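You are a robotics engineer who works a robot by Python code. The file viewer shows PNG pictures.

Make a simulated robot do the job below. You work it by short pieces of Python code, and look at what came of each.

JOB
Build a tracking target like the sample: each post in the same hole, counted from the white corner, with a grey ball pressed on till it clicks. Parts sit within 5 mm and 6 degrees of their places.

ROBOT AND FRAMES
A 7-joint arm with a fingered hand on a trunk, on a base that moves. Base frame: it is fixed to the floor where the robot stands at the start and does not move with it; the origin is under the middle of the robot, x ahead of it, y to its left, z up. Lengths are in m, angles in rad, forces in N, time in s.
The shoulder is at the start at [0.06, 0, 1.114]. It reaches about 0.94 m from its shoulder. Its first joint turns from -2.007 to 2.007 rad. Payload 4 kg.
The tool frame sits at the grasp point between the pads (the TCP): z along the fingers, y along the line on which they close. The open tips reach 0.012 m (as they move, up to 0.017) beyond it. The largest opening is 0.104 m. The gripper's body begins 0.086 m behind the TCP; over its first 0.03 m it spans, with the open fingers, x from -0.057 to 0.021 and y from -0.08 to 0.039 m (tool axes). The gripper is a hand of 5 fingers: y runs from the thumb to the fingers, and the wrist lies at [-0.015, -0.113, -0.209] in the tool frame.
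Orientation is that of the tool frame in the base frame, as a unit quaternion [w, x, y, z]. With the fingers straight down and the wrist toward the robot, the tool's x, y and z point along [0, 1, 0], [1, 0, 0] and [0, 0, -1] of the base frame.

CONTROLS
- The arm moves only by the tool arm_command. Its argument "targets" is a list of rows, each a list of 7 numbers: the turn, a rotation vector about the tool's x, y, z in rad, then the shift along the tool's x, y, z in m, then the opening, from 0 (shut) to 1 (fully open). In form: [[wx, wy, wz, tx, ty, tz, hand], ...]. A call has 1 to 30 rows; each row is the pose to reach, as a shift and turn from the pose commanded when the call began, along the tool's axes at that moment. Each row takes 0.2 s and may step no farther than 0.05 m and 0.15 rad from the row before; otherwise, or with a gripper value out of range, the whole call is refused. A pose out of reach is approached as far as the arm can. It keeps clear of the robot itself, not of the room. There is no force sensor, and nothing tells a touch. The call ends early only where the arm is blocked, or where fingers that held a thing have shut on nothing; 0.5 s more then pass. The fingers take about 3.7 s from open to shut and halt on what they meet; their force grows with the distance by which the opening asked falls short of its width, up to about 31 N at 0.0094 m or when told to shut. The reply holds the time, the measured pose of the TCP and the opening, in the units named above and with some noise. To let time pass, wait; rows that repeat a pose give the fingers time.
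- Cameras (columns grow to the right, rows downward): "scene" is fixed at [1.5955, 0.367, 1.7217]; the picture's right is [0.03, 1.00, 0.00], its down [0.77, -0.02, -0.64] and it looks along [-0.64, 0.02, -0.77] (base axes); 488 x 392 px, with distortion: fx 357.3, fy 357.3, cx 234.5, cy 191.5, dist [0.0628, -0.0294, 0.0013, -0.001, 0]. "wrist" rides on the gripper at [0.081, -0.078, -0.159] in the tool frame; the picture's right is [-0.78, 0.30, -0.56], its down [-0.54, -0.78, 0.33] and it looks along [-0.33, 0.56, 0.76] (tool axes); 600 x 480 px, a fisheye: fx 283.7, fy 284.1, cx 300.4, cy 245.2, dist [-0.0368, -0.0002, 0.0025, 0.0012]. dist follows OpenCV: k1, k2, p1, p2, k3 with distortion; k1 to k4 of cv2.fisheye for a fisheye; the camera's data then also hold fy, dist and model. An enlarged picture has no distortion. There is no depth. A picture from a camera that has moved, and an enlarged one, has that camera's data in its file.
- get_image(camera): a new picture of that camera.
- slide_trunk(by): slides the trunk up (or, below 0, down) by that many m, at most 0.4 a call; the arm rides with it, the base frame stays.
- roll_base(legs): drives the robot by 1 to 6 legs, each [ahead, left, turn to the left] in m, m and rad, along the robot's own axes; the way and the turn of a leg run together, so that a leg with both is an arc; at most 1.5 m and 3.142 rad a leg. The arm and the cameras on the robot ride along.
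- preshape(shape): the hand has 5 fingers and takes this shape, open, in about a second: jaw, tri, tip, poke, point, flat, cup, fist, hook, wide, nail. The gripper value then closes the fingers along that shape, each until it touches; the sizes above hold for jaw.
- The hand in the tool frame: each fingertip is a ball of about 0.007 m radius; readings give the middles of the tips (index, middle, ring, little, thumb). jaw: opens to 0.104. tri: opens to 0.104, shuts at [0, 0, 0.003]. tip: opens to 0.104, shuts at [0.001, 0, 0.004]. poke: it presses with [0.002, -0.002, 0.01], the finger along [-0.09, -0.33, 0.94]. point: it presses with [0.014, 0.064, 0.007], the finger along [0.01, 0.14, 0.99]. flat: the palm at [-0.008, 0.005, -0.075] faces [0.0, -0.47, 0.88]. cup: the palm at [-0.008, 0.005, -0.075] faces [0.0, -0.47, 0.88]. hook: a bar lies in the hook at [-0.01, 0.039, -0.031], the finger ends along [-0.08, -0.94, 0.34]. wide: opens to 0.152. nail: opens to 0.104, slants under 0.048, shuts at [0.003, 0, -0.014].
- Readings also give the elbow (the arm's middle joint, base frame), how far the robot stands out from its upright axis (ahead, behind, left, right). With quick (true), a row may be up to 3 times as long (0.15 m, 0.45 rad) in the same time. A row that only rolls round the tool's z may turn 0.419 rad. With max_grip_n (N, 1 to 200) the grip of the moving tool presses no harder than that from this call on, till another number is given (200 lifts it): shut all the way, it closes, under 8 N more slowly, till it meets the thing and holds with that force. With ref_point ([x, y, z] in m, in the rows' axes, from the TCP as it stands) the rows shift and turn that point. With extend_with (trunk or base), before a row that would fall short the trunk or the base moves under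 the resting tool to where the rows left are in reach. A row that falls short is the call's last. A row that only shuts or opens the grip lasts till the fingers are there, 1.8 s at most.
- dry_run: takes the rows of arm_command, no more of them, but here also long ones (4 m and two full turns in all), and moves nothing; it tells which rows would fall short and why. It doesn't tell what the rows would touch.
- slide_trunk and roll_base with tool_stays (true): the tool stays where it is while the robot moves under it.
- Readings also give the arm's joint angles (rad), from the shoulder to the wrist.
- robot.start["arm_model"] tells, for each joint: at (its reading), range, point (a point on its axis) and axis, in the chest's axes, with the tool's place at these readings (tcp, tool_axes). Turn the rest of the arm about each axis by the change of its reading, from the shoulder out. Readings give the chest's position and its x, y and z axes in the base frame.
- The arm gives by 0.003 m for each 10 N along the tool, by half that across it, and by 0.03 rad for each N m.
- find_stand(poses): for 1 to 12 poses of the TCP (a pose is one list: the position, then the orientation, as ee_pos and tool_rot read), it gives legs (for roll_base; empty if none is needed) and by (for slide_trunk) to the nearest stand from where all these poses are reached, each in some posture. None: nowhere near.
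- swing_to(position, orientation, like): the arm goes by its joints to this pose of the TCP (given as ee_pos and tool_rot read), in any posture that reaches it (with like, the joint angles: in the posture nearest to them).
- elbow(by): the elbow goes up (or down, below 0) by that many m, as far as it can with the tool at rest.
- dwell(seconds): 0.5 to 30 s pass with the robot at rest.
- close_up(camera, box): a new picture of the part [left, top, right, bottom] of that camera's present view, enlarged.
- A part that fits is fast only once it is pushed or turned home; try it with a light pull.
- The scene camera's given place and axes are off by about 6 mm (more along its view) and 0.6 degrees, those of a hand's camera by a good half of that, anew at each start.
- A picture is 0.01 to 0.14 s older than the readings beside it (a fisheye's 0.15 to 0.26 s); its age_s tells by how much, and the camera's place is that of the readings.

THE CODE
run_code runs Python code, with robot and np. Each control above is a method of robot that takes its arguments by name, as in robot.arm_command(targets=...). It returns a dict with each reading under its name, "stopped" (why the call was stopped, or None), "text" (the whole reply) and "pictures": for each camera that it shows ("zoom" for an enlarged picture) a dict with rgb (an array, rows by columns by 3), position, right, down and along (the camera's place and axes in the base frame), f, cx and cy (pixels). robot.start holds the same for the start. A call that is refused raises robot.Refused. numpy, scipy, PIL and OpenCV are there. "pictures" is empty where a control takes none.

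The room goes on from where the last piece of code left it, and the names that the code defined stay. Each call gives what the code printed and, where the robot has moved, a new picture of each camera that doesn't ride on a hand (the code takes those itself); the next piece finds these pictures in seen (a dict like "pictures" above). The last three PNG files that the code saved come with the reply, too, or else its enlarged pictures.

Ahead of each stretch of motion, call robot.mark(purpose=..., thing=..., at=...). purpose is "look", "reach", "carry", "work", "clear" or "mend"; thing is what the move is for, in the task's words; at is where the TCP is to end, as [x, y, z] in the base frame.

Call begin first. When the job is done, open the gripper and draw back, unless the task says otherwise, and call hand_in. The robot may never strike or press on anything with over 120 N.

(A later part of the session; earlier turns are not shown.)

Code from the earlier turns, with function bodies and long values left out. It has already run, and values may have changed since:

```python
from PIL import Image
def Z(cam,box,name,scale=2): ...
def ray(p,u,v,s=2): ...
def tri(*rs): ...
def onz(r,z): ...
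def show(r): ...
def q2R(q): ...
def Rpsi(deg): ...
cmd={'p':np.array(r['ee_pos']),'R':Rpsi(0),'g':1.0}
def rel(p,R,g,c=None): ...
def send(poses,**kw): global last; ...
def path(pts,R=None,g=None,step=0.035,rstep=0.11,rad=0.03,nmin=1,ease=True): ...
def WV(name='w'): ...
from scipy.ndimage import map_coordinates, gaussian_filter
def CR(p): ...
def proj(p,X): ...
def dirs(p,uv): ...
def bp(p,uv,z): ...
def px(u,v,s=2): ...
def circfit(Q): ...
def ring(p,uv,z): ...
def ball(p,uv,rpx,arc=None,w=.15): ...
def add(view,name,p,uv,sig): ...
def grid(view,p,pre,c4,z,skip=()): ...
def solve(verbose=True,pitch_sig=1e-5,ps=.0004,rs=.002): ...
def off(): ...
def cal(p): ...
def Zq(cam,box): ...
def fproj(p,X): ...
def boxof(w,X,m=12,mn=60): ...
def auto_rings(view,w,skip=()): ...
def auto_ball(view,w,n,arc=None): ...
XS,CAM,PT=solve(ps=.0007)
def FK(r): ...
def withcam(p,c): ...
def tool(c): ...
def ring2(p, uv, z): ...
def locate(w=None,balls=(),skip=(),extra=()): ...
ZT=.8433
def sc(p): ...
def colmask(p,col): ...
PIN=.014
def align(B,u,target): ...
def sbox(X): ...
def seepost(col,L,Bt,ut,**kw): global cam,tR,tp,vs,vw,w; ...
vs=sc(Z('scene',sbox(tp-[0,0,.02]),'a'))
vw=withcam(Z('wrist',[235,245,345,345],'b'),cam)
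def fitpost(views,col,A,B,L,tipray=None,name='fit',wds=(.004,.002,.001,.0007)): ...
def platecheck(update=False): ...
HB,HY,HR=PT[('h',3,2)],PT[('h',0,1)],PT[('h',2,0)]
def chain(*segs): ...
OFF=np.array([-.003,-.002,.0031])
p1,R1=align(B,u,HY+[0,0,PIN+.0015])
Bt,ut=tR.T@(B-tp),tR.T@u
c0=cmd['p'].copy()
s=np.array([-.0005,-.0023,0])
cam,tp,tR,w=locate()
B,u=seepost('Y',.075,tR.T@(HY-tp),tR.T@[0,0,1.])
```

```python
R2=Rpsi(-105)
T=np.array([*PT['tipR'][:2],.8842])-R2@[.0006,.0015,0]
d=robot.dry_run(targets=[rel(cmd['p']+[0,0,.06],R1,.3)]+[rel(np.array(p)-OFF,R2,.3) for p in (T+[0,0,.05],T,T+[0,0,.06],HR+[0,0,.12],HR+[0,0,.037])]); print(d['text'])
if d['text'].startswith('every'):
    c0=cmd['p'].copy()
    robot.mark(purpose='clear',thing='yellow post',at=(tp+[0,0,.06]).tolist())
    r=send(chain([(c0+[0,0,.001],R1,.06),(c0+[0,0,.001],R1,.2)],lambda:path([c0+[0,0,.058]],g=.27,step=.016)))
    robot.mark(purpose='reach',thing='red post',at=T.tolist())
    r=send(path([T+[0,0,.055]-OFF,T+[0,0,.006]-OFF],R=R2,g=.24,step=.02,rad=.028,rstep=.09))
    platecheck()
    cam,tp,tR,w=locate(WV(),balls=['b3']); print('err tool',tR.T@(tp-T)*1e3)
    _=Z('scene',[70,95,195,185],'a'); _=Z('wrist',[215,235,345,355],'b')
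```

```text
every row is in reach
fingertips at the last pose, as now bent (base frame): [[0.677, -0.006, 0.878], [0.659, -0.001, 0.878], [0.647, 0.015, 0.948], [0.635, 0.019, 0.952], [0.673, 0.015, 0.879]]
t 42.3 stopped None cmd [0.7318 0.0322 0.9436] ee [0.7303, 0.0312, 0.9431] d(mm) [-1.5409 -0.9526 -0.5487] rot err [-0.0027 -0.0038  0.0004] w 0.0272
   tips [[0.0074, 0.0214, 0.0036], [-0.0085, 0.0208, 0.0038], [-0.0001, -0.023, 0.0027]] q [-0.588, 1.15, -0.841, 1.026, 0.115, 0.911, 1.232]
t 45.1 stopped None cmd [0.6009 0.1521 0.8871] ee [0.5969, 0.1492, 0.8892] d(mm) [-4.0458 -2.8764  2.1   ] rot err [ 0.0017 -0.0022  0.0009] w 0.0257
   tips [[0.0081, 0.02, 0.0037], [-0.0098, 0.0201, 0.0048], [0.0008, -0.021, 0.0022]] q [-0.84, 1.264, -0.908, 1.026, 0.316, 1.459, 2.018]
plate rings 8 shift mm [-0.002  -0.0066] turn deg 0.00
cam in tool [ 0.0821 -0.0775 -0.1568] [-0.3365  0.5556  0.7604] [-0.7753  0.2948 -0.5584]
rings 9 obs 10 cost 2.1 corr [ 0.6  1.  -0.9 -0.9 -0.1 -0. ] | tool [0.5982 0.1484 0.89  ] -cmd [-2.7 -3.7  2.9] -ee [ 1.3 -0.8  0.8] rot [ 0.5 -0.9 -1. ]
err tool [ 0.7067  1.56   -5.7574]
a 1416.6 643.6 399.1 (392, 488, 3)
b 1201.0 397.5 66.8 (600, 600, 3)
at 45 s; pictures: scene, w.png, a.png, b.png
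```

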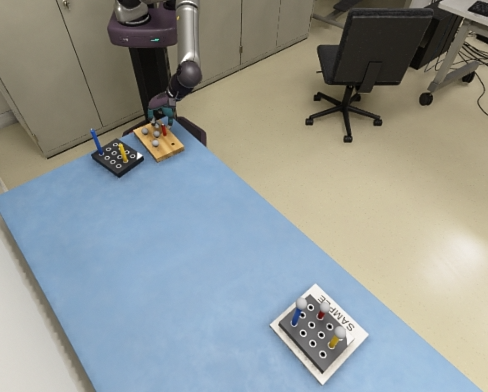

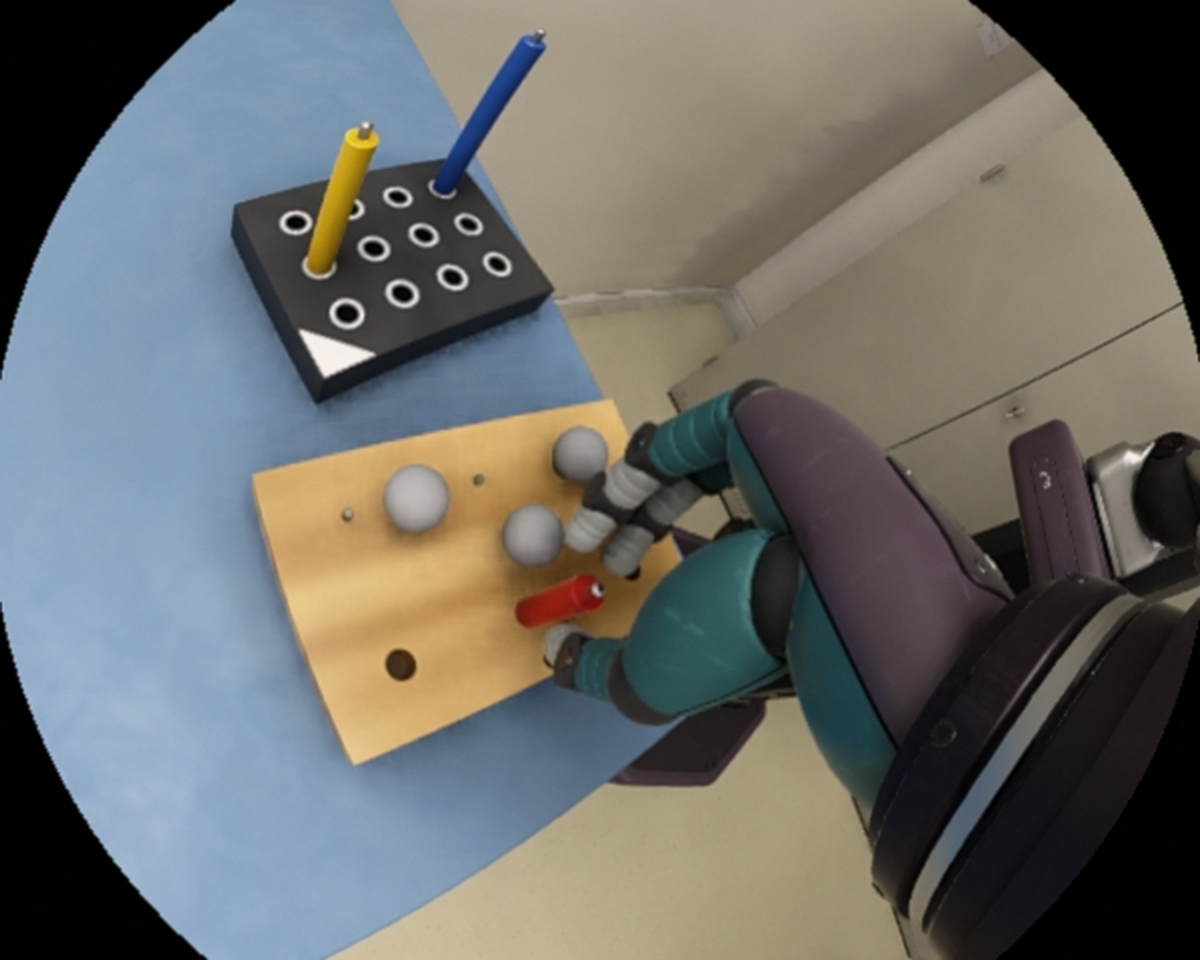

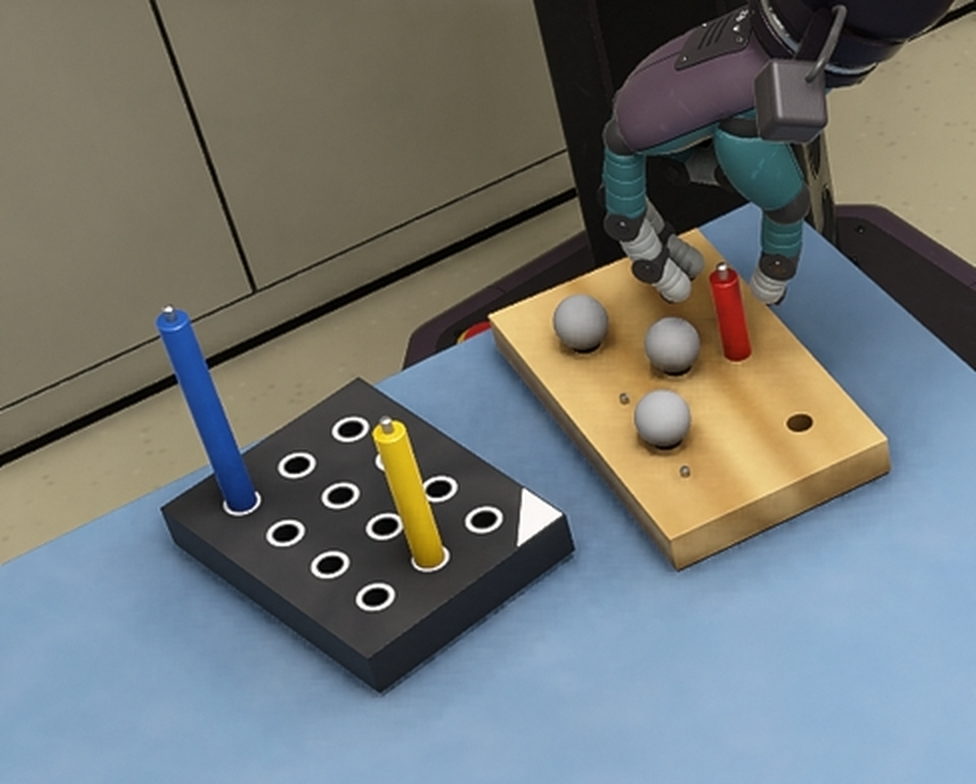

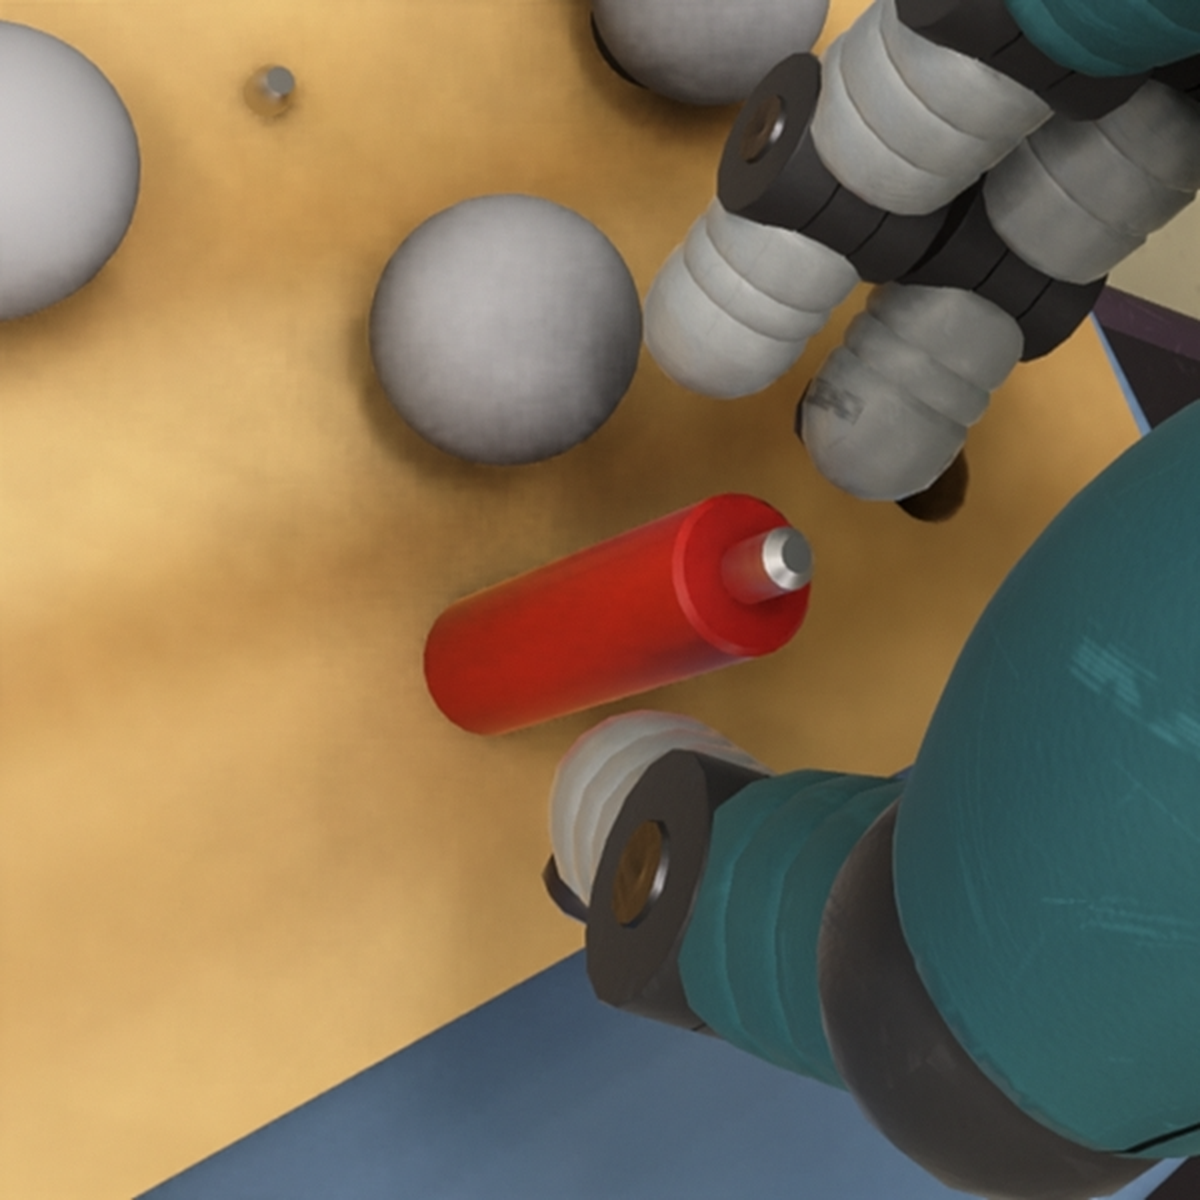

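```python
c0=cmd['p'].copy(); p1=c0+(T-tp)+[0,.0003,-.0005]
r=send([(c0+(p1-c0)*[1,1,.5],R2,.2),(p1,R2,.16),(p1,R2,0.)],max_grip_n=5)
FR=np.r_[PT['tipR'][:2],ZT]
cam,tp,tR,w=locate(balls=['b3'])
B,u=seepost('R',.045,tR.T@(FR-tp),tR.T@[0,0,1.],balls=['b3']); print((B-FR)*1e3)
```

```text
t 47.5 stopped None cmd [0.6007 0.1541 0.8808] ee [0.5981, 0.1512, 0.8815] d(mm) [-2.5738 -2.8691  0.6569] rot err [0.     0.     0.0009] w 0.0071
   tips [[0.0093, 0.012, 0.0044], [-0.0098, 0.0064, 0.0035], [0.0008, -0.0102, 0.0016]] q [-0.838, 1.278, -0.902, 1.018, 0.318, 1.457, 2.026]
rings 9 obs 10 cost 1.5 corr [-0.1  0.4 -0.7 -0.8 -1.8  0.5] | tool [0.5981 0.1509 0.883 ] -cmd [-2.5 -3.2  2.2] -ee [ 0.  -0.3  1.5] rot [-1.1 -0.  -0.3]
rings 9 obs 10 cost 1.5 corr [-0.1  0.4 -0.7 -0.8 -1.8  0.5] | tool [0.5981 0.1509 0.883 ] -cmd [-2.5 -3.2  2.2] -ee [ 0.  -0.3  1.5] rot [-1.1 -0.1 -0.3]
post foot [0.5986 0.1495 0.8436] axis [ 0.0194 -0.0318  0.9993] tilt deg 2.1 inliers [(76, 97), (78, 82)] dr [-0.2095 -0.0197]
in tool [0.0008 0.0012 0.0394] [ 0.0273  0.0267 -0.9993]
[0.4888 0.9802 0.329 ]
at 48 s; pictures: scene, fit0.png, fit1.png
```

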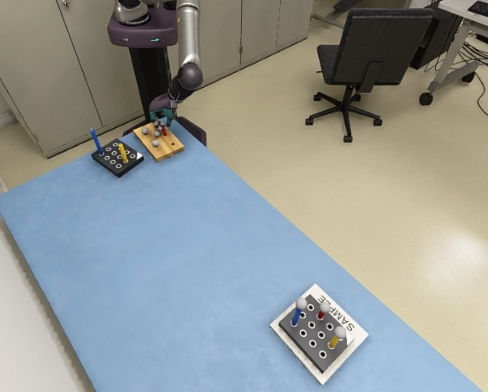

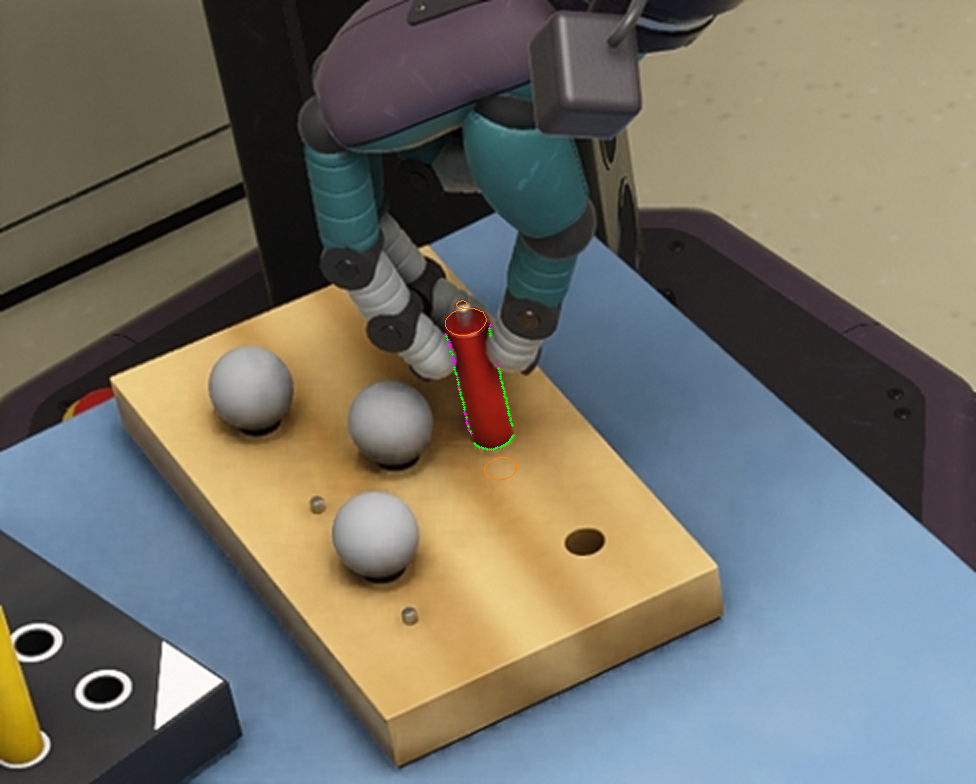

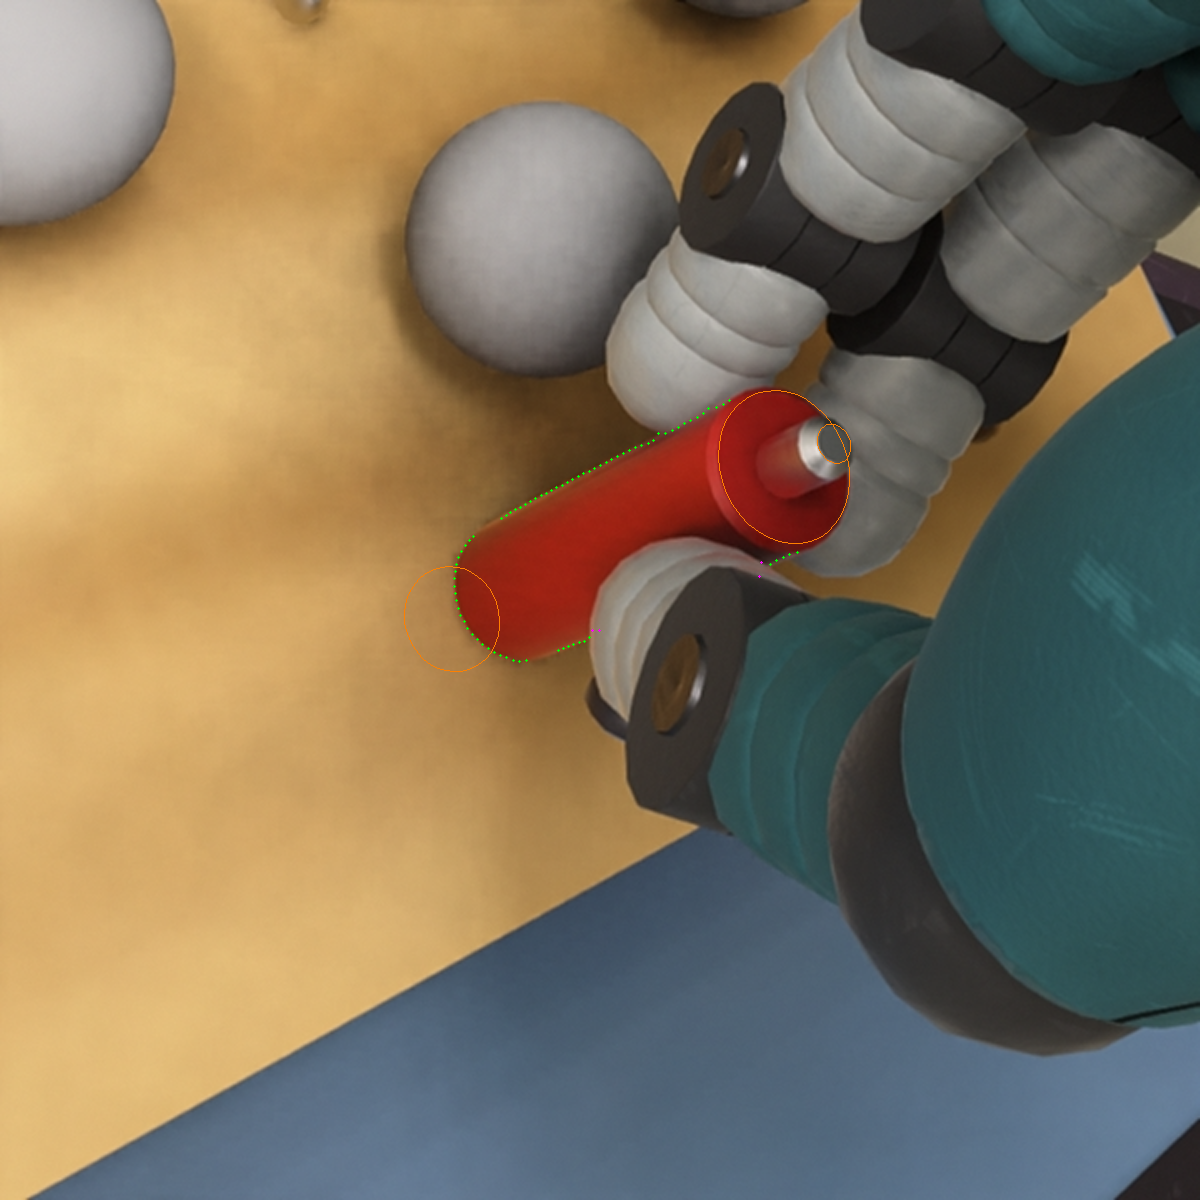

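```python
Bt,ut=tR.T@(B-tp),tR.T@u
dlt=HR-B; c0=cmd['p'].copy(); e=np.array([-.0005,.001,-.001])
robot.mark(purpose='carry',thing='red post',at=(tp+dlt).tolist())
r=send(chain([(c0+[0,0,h],R2,0.) for h in (.004,.011,.021)],lambda:path([c0+[0,0,.062],c0+dlt+e+[0,0,.056],c0+dlt+e+[0,0,PIN+.017]],step=.019,rad=.014),[(c0+dlt+e+[0,0,PIN+.016],R2,0.)]))
B,u=seepost('R',.045,Bt,ut); print('pin end - hole (mm)',(B-u*PIN-HR)*1e3)
```

```text
t 51.1 stopped None cmd [0.6702 0.0089 0.9131] ee [0.668, 0.0099, 0.916] d(mm) [-2.1889  0.9585  2.8924] rot err [0.     0.     0.0009] w 0.0083
   tips [[0.0081, 0.011, 0.0024], [-0.0082, 0.0065, 0.0035], [-0.0009, -0.0106, 0.0033]] q [-0.539, 1.271, -0.913, 0.883, 0.253, 1.426, 1.822]
rings 7 obs 7 cost 0.5 corr [-0.7  0.  -0.8  1.  -0.3  2.5] | tool [0.6678 0.0089 0.9171] -cmd [-2.4 -0.   4. ] -ee [-0.2 -1.   1.1] rot [-0.   0.9  0.1]
post foot [0.6675 0.0085 0.8768] axis [ 0.0186 -0.0384  0.9991] tilt deg 2.4 inliers [(68, 92), (70, 84)] dr [-0.0611  0.1015]
in tool [-0.0001  0.0005  0.0402] [ 0.027   0.0325 -0.9991]
pin end - hole (mm) [-1.3792  5.6718 15.9622]
at 51 s; pictures: scene, fit0.png, fit1.png
```

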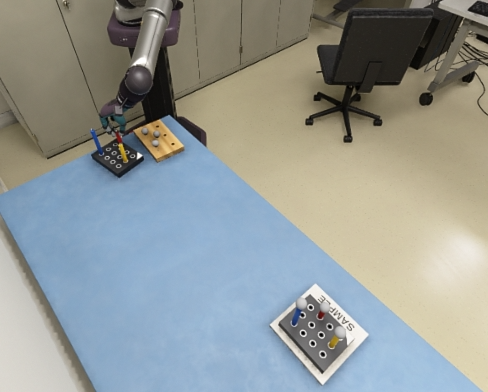

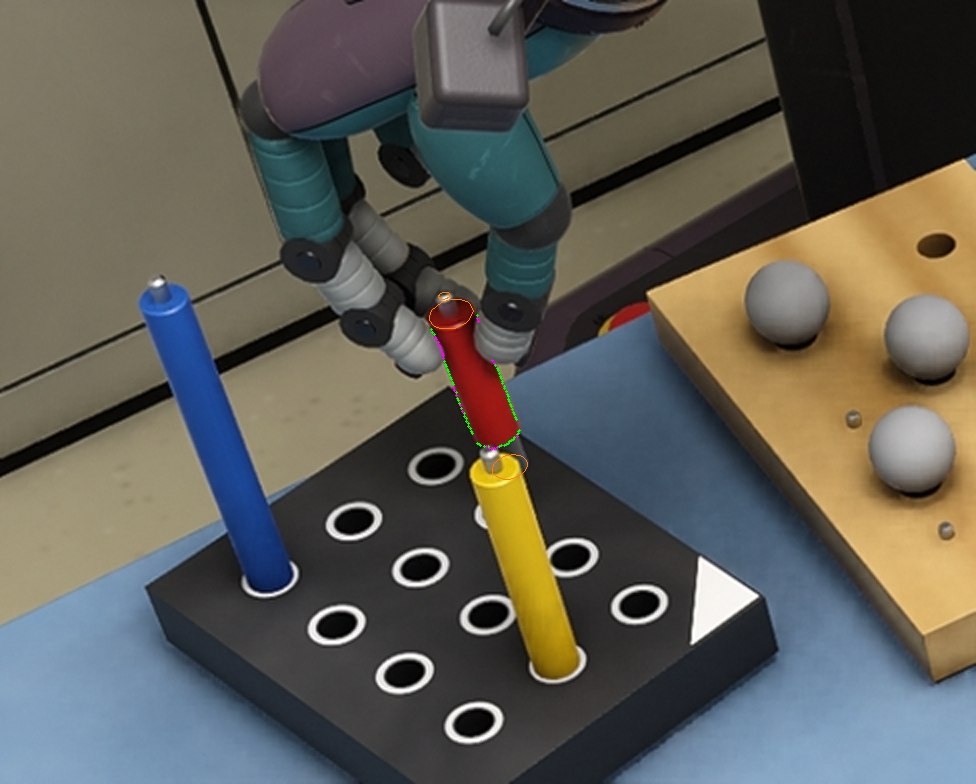

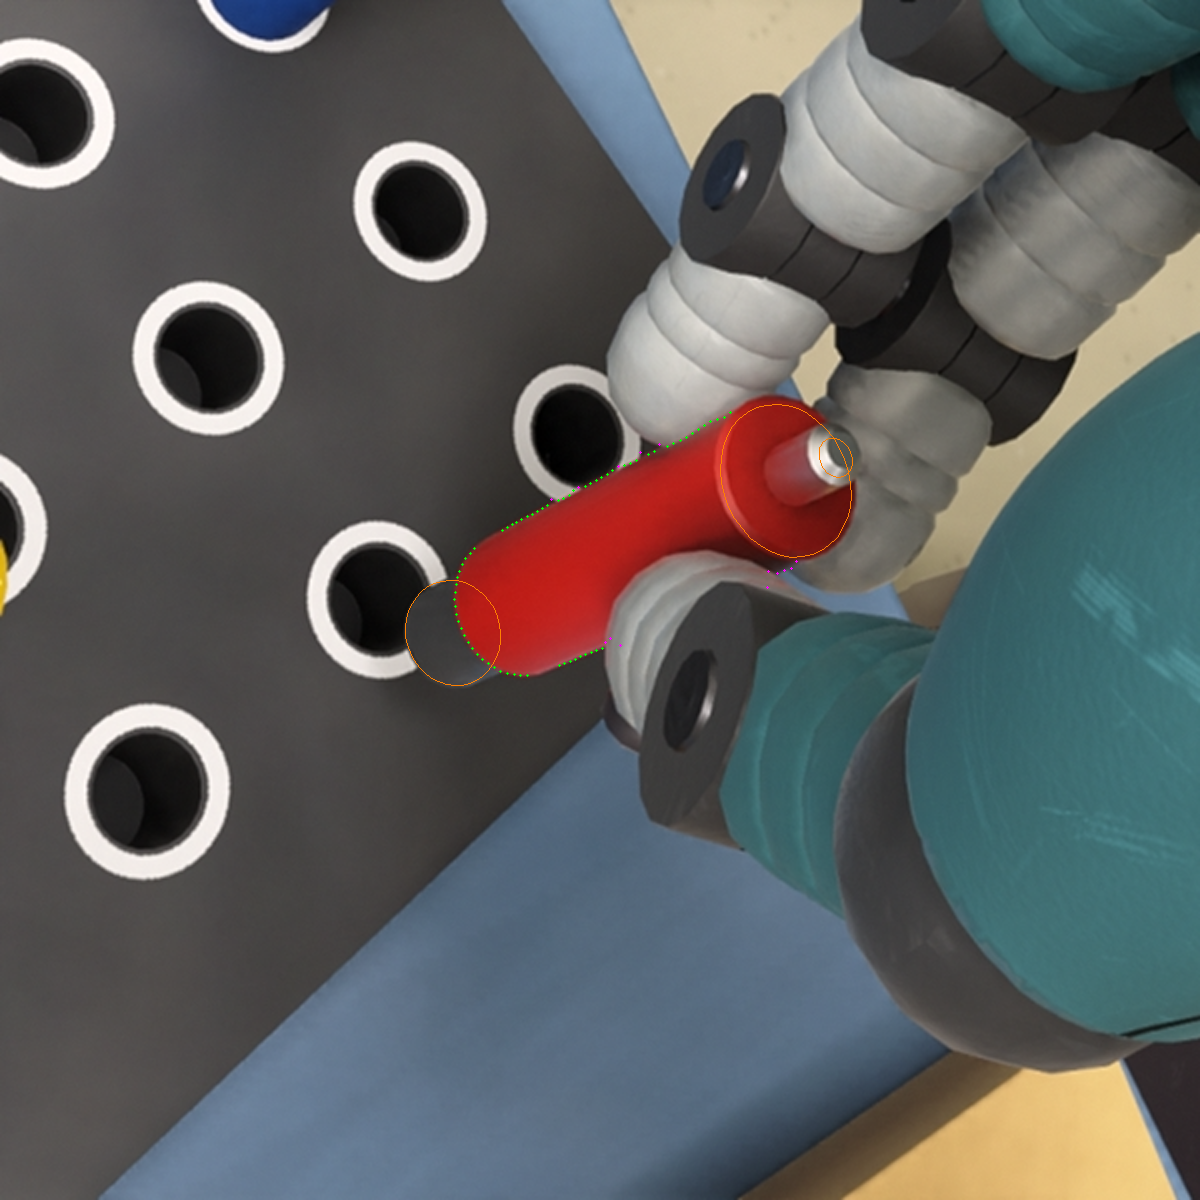

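```python
Bt,ut=tR.T@(B-tp),tR.T@u
p1,R1=align(B,u,HR+[0,0,PIN+.002])
r=send([(p1+[0,0,h],R1,0.) for h in(.009,.004,.001,0)])
B,u=seepost('R',.045,Bt,ut); print('pin end - hole (mm)',(B-u*PIN-HR)*1e3,'by old grip',(tp+tR@(Bt-ut*PIN)-HR)*1e3)
```

```text
t 52.2 stopped None cmd [0.6706 0.0054 0.8991] ee [0.6694, 0.0037, 0.9008] d(mm) [-1.161  -1.6506  1.6905] rot err [ 0.0001  0.0034 -0.0011] w 0.0075
   tips [[0.0081, 0.011, 0.0024], [-0.0082, 0.0072, 0.0036], [0.0004, -0.0109, 0.0029]] q [-0.559, 1.309, -0.949, 0.895, 0.267, 1.393, 1.841]
rings 7 obs 7 cost 0.3 corr [ 0.5  0.7  0.7 -0.1  0.9  0.8] | tool [0.6691 0.0036 0.9038] -cmd [-1.4 -1.7  4.7] -ee [-0.3 -0.1  3. ] rot [-0.7  1.2  0.2]
post foot [ 0.6702 -0.0003  0.8624] axis [-0.0142  0.0349  0.9993] tilt deg 2.2 inliers [(44, 57), (70, 85)] dr [0.0622 0.1093]
in tool [0.001  0.0021 0.0415] [ 0.0041  0.0032 -1.    ]
pin end - hole (mm) [ 1.7639 -4.1249  1.5489] by old grip [ 0.9311 -1.7439  2.7476]
at 52 s; pictures: scene, fit0.png, fit1.png
```

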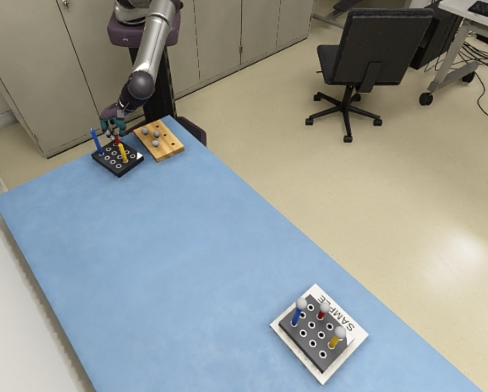

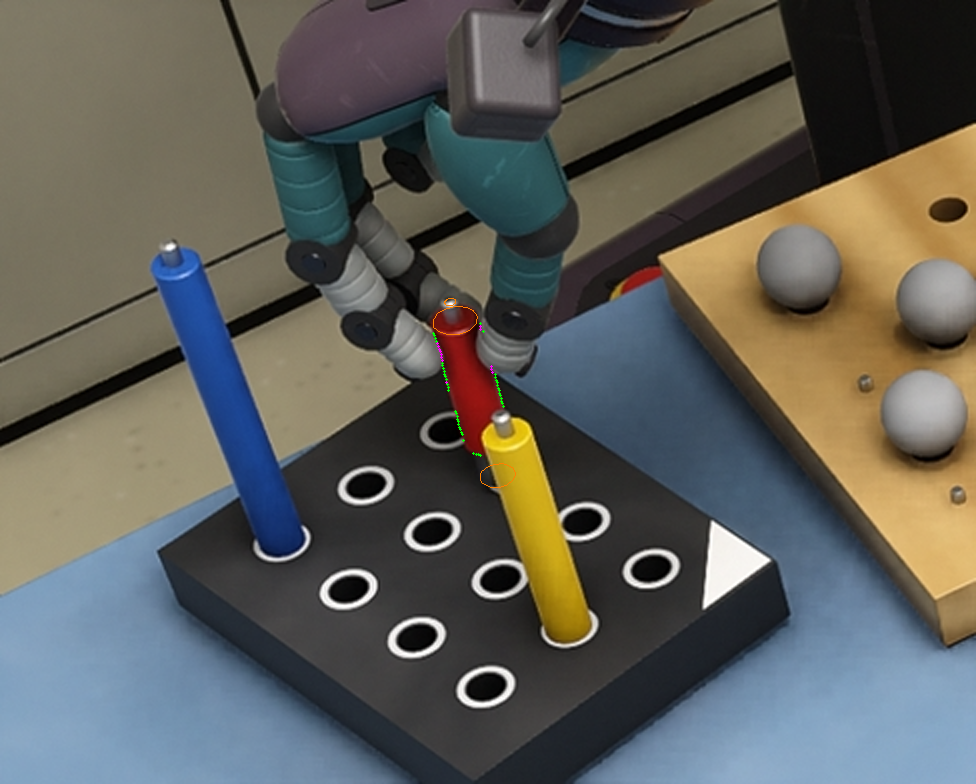

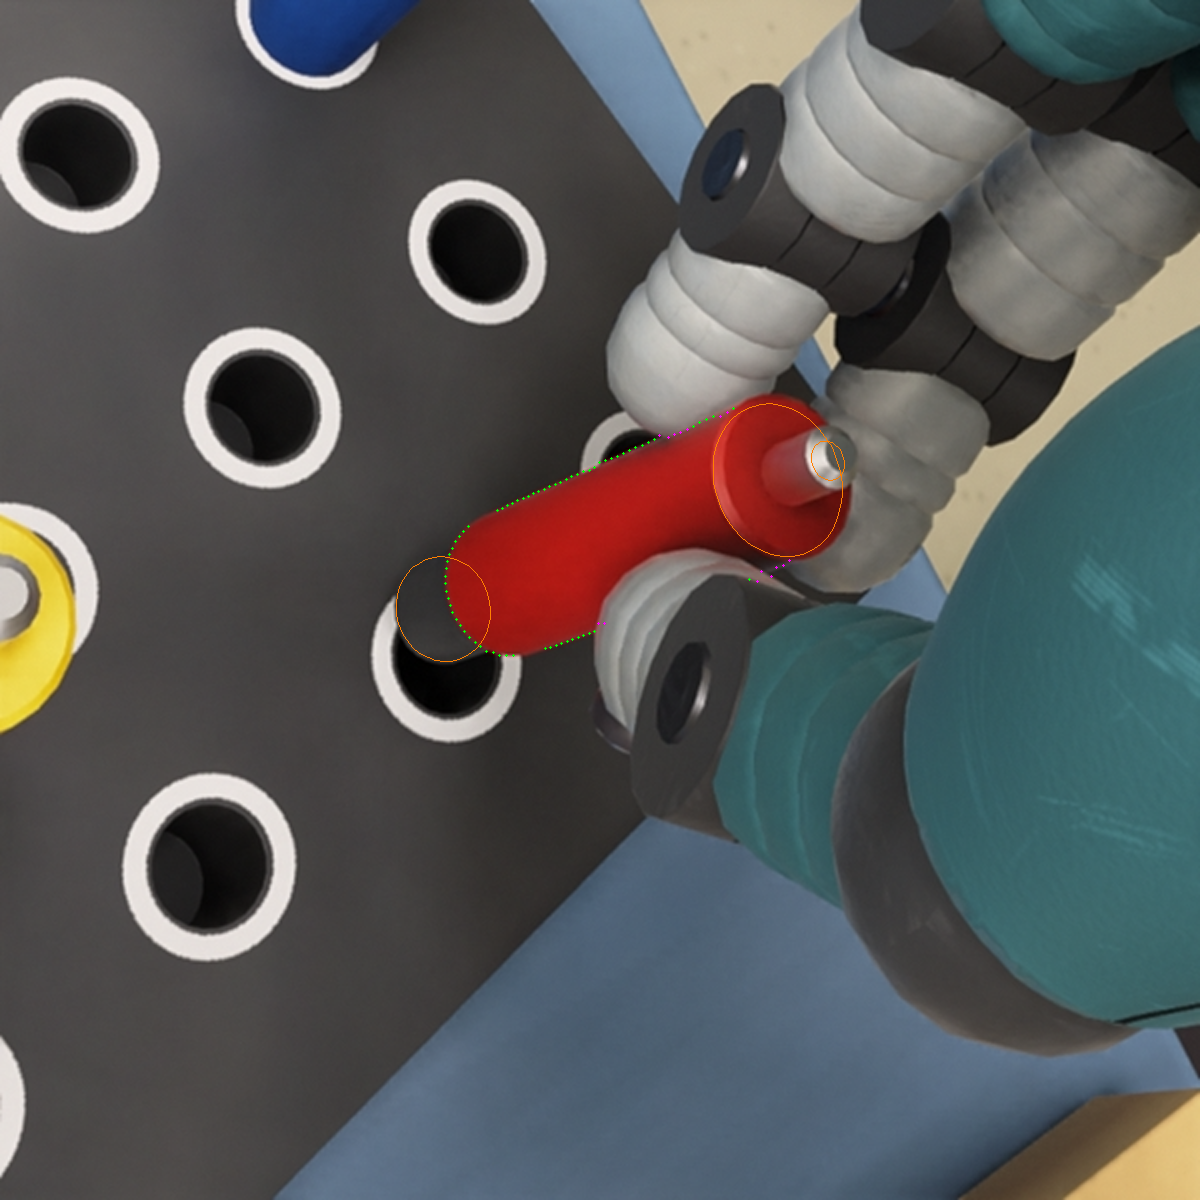

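```python
Bt,ut=tR.T@(B-tp),tR.T@u
c0=cmd['p']+[-.0013,.0034,-.0008]
r=send([((c0*2+cmd['p'])/3,R1,0.),(c0,R1,0.)])
B,u=seepost('R',.045,Bt,ut); print('pin end - hole (mm)',(B-u*PIN-HR)*1e3,'by old grip',(tp+tR@(Bt-ut*PIN)-HR)*1e3)
```

```text
t 52.8 stopped None cmd [0.6693 0.0088 0.8983] ee [0.6659, 0.0076, 0.9001] d(mm) [-3.361  -1.1506  1.7905] rot err [ 0.0001  0.0034 -0.0011] w 0.0075
   tips [[0.0081, 0.011, 0.0024], [-0.0082, 0.0072, 0.0036], [0.0004, -0.0109, 0.0029]] q [-0.567, 1.307, -0.948, 0.906, 0.267, 1.389, 1.847]
rings 7 obs 7 cost 0.5 corr [ 1.4 -1.2 -0.3 -0.1 -0.6  1.3] | tool [0.6676 0.005  0.9016] -cmd [-1.7 -3.7  3.3] -ee [ 1.7 -2.6  1.5] rot [-0.8  1.7  0.1]
post foot [0.6752 0.0057 0.8741] axis [-0.0476  0.01    0.9988] tilt deg 2.8 inliers [(38, 63), (77, 86)] dr [ 0.0198 -0.3468]
in tool [ 0.0065 -0.0036  0.0275] [-0.0221  0.0361 -0.9991]
pin end - hole (mm) [ 7.2577  2.2812 13.2593] by old grip [ 0.2051 -2.7154 -0.6823]
at 53 s; pictures: scene, fit0.png, fit1.png
```

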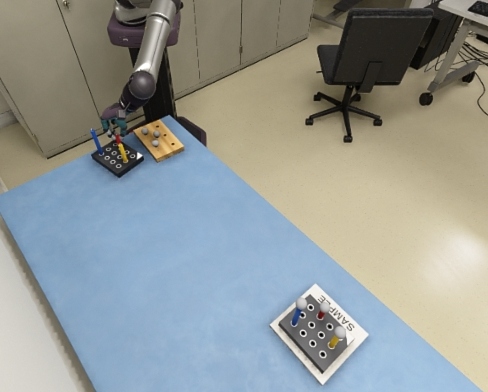

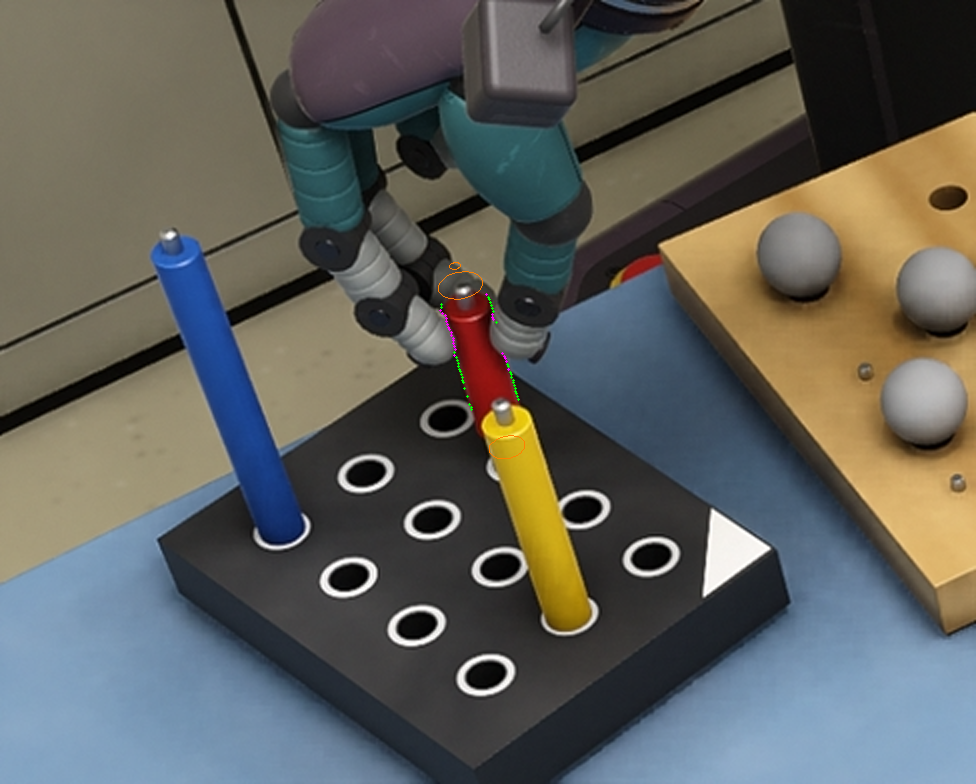

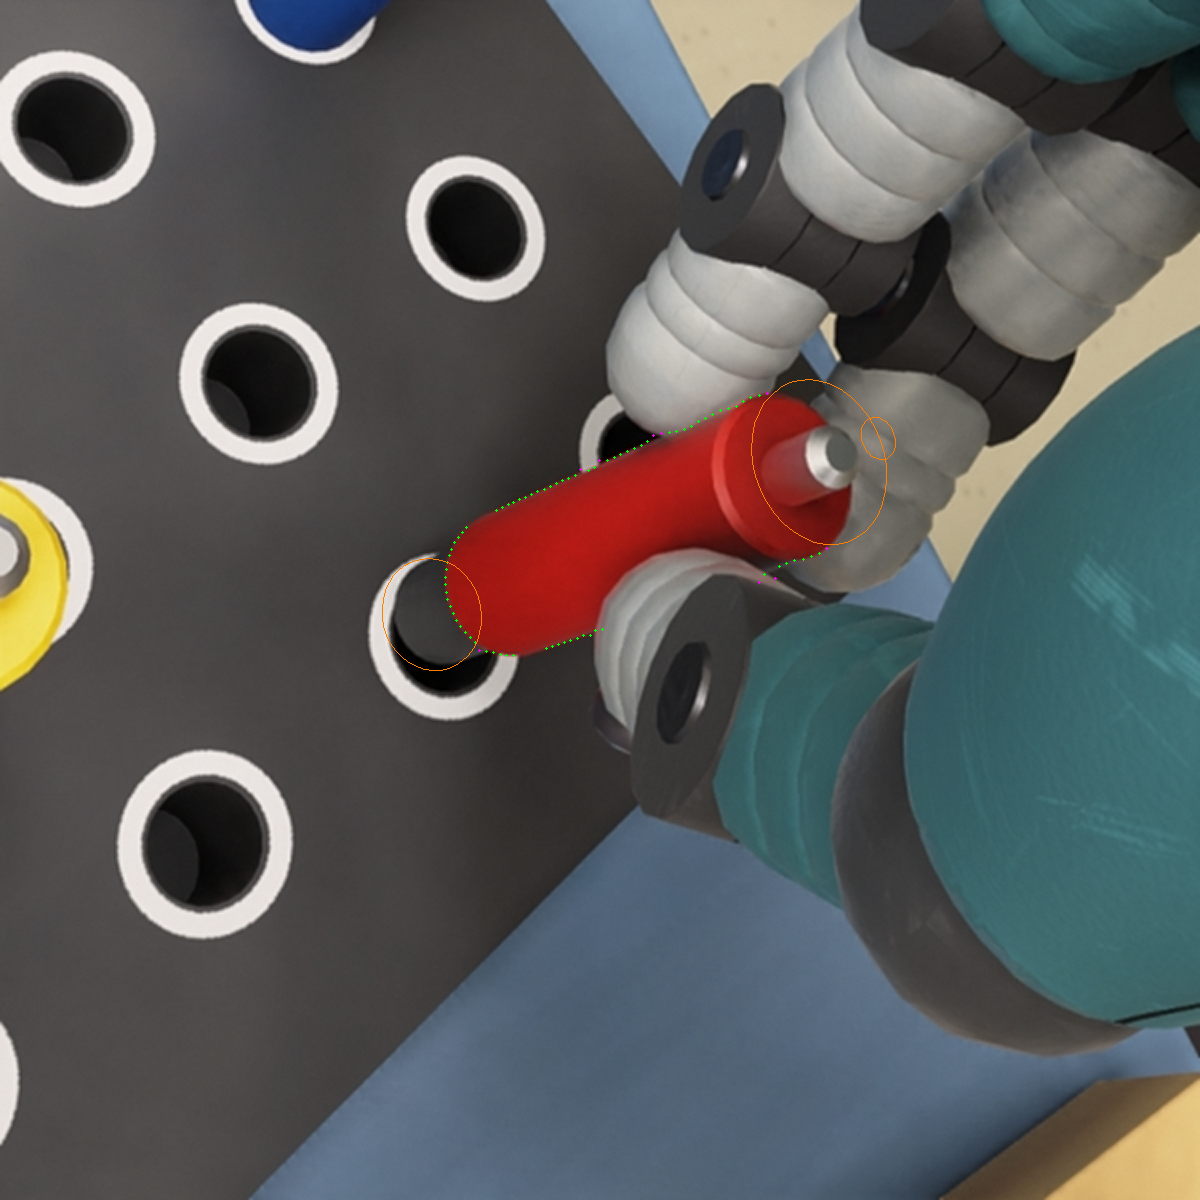

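```python
def sidefit(p,col,B,u,L,s0=.002):
    # sideways offset of the post from the predicted axis in one picture
    m=colmask(p,col).astype(float); out=[]
    for s in np.arange(s0,L-.002,.002):
        C=B+u*s; n=np.cross(u,C-p['position']); n/=np.linalg.norm(n); t=np.linspace(-.013,.013,261)
        q=proj(p,C+np.outer(t,n)); mm=map_coordinates(m,[q[:,1],q[:,0]],order=1)
        if mm.sum()>115: out.append((s*1e3,(mm*t).sum()/mm.sum()*1e3,mm.sum()/10))
    return n,np.array(out)
B=tp+tR@Bt; u=tR@ut
n,o=sidefit(vs,'R',B,u,.045); print(n,o.T)
print('tip pred',proj(vs,B+u*.0518)*2+.5,'jac',[(proj(vs,B+u*.0518+d)-proj(vs,B+u*.0518))[0]*2 for d in np.eye(3)*.001])
im=Image.fromarray(vs['rgb']).crop((190,120,310,260)).resize((960,1120),Image.LANCZOS); im.save('a.png')
```

```text
[ 0.3327 -0.9423  0.0376] [[12.     14.     16.     18.     20.     22.     24.     26.    ]
 [-1.6245 -1.3899 -1.0459 -1.2265 -1.157  -1.1113 -1.5221 -1.3056]
 [13.0642 13.1814 13.5247 13.9489 13.2355 13.444  12.3453 12.1954]]
tip pred [[457.7031 292.0437]] jac [array([-0.624 ,  2.4027]), array([ 3.6028, -0.0608]), array([-0.8823, -2.708 ])]
at 53 s; pictures: a.png
```

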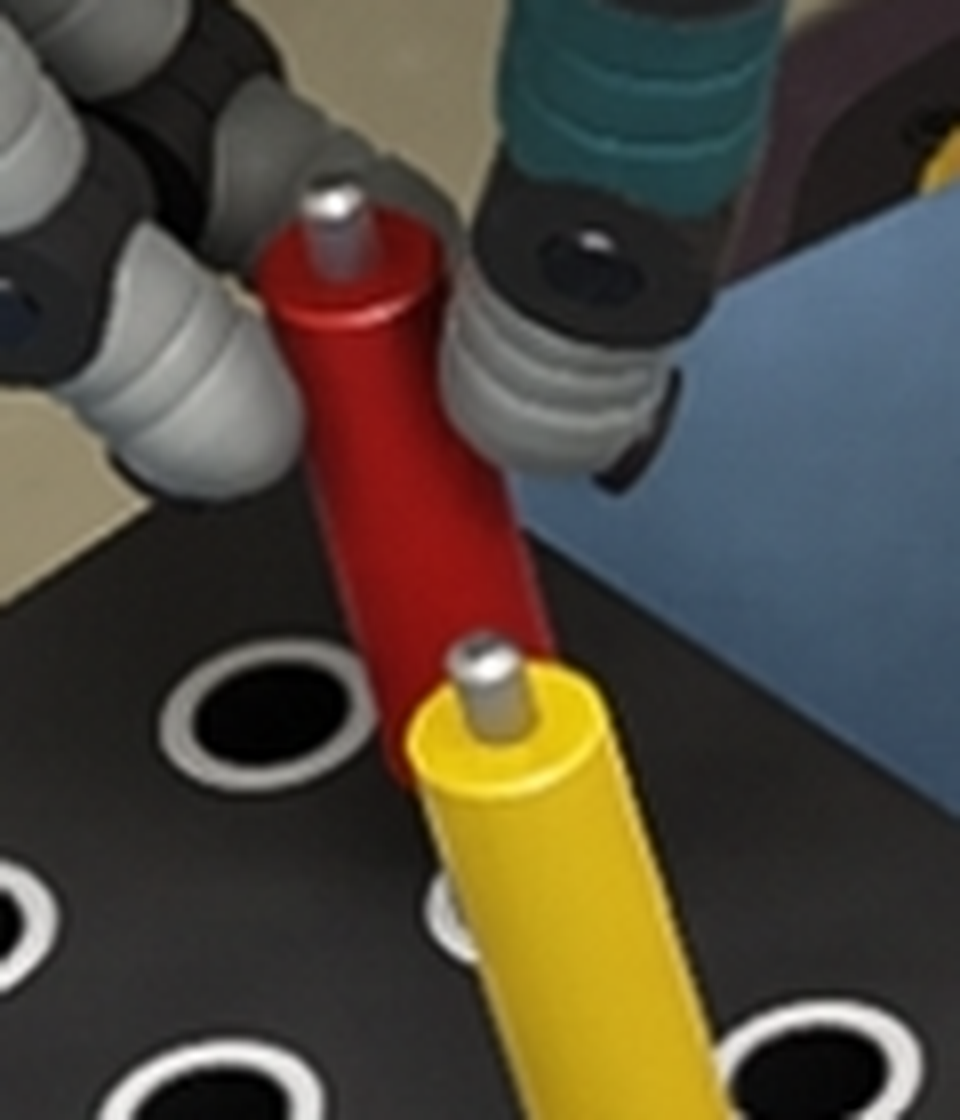

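```python
Bt=np.array([.0014,.0018,.0403])
def seepost1(Bt,ut,H,L=.045):
    global cam,tp,tR,w,vs,vw
    cam,tp,tR,w=locate(); B=tp+tR@Bt; u=tR@ut
    vs=sc(Z('scene',sbox(B+u*L*.4),'a')); vw=withcam(Z('wrist',[225,260,320,340],'b'),cam)
    print('foot-hole by grip',(B-H)*1e3,'pin',(B-u*PIN-H)*1e3,'tip pred',proj(vs,B+u*(L+.0068))*2+.5,proj(vw,B+u*(L+.0068))*2+.5); return B,u
c0=cmd['p']+[0,.0012,0]
r=send([(c0+[0,0,-h],R1,0.) for h in(0,.001,.003,.0035)])
B,u=seepost1(Bt,ut,HR)
```

```text
t 54.2 stopped None cmd [0.6693 0.01   0.8948] ee [0.6673, 0.0083, 0.8979] d(mm) [-1.961  -1.6506  3.0905] rot err [-0.0019  0.0037 -0.0011] w 0.0059
   tips [[0.0081, 0.011, 0.0024], [-0.0082, 0.0072, 0.0036], [0.0, -0.0102, 0.0027]] q [-0.567, 1.312, -0.946, 0.901, 0.267, 1.389, 1.852]
rings 7 obs 7 cost 0.2 corr [ 0.5 -0.5 -0.4 -0.1 -0.6  0.8] | tool [0.6669 0.0077 0.8991] -cmd [-2.4 -2.3  4.3] -ee [-0.4 -0.6  1.2] rot [-1.4  0.8  0.1]
a 2163.0 933.2 490.9 (392, 488, 3)
b 1677.2 478.9 -44.3 (600, 600, 3)
foot-hole by grip [-0.1364  0.6412 12.0714] pin [ 0.068   0.1417 -1.9182] tip pred [[457.5402 294.7455]] [[1007.9709  423.6915]]
at 54 s; pictures: scene, a.png, b.png
```

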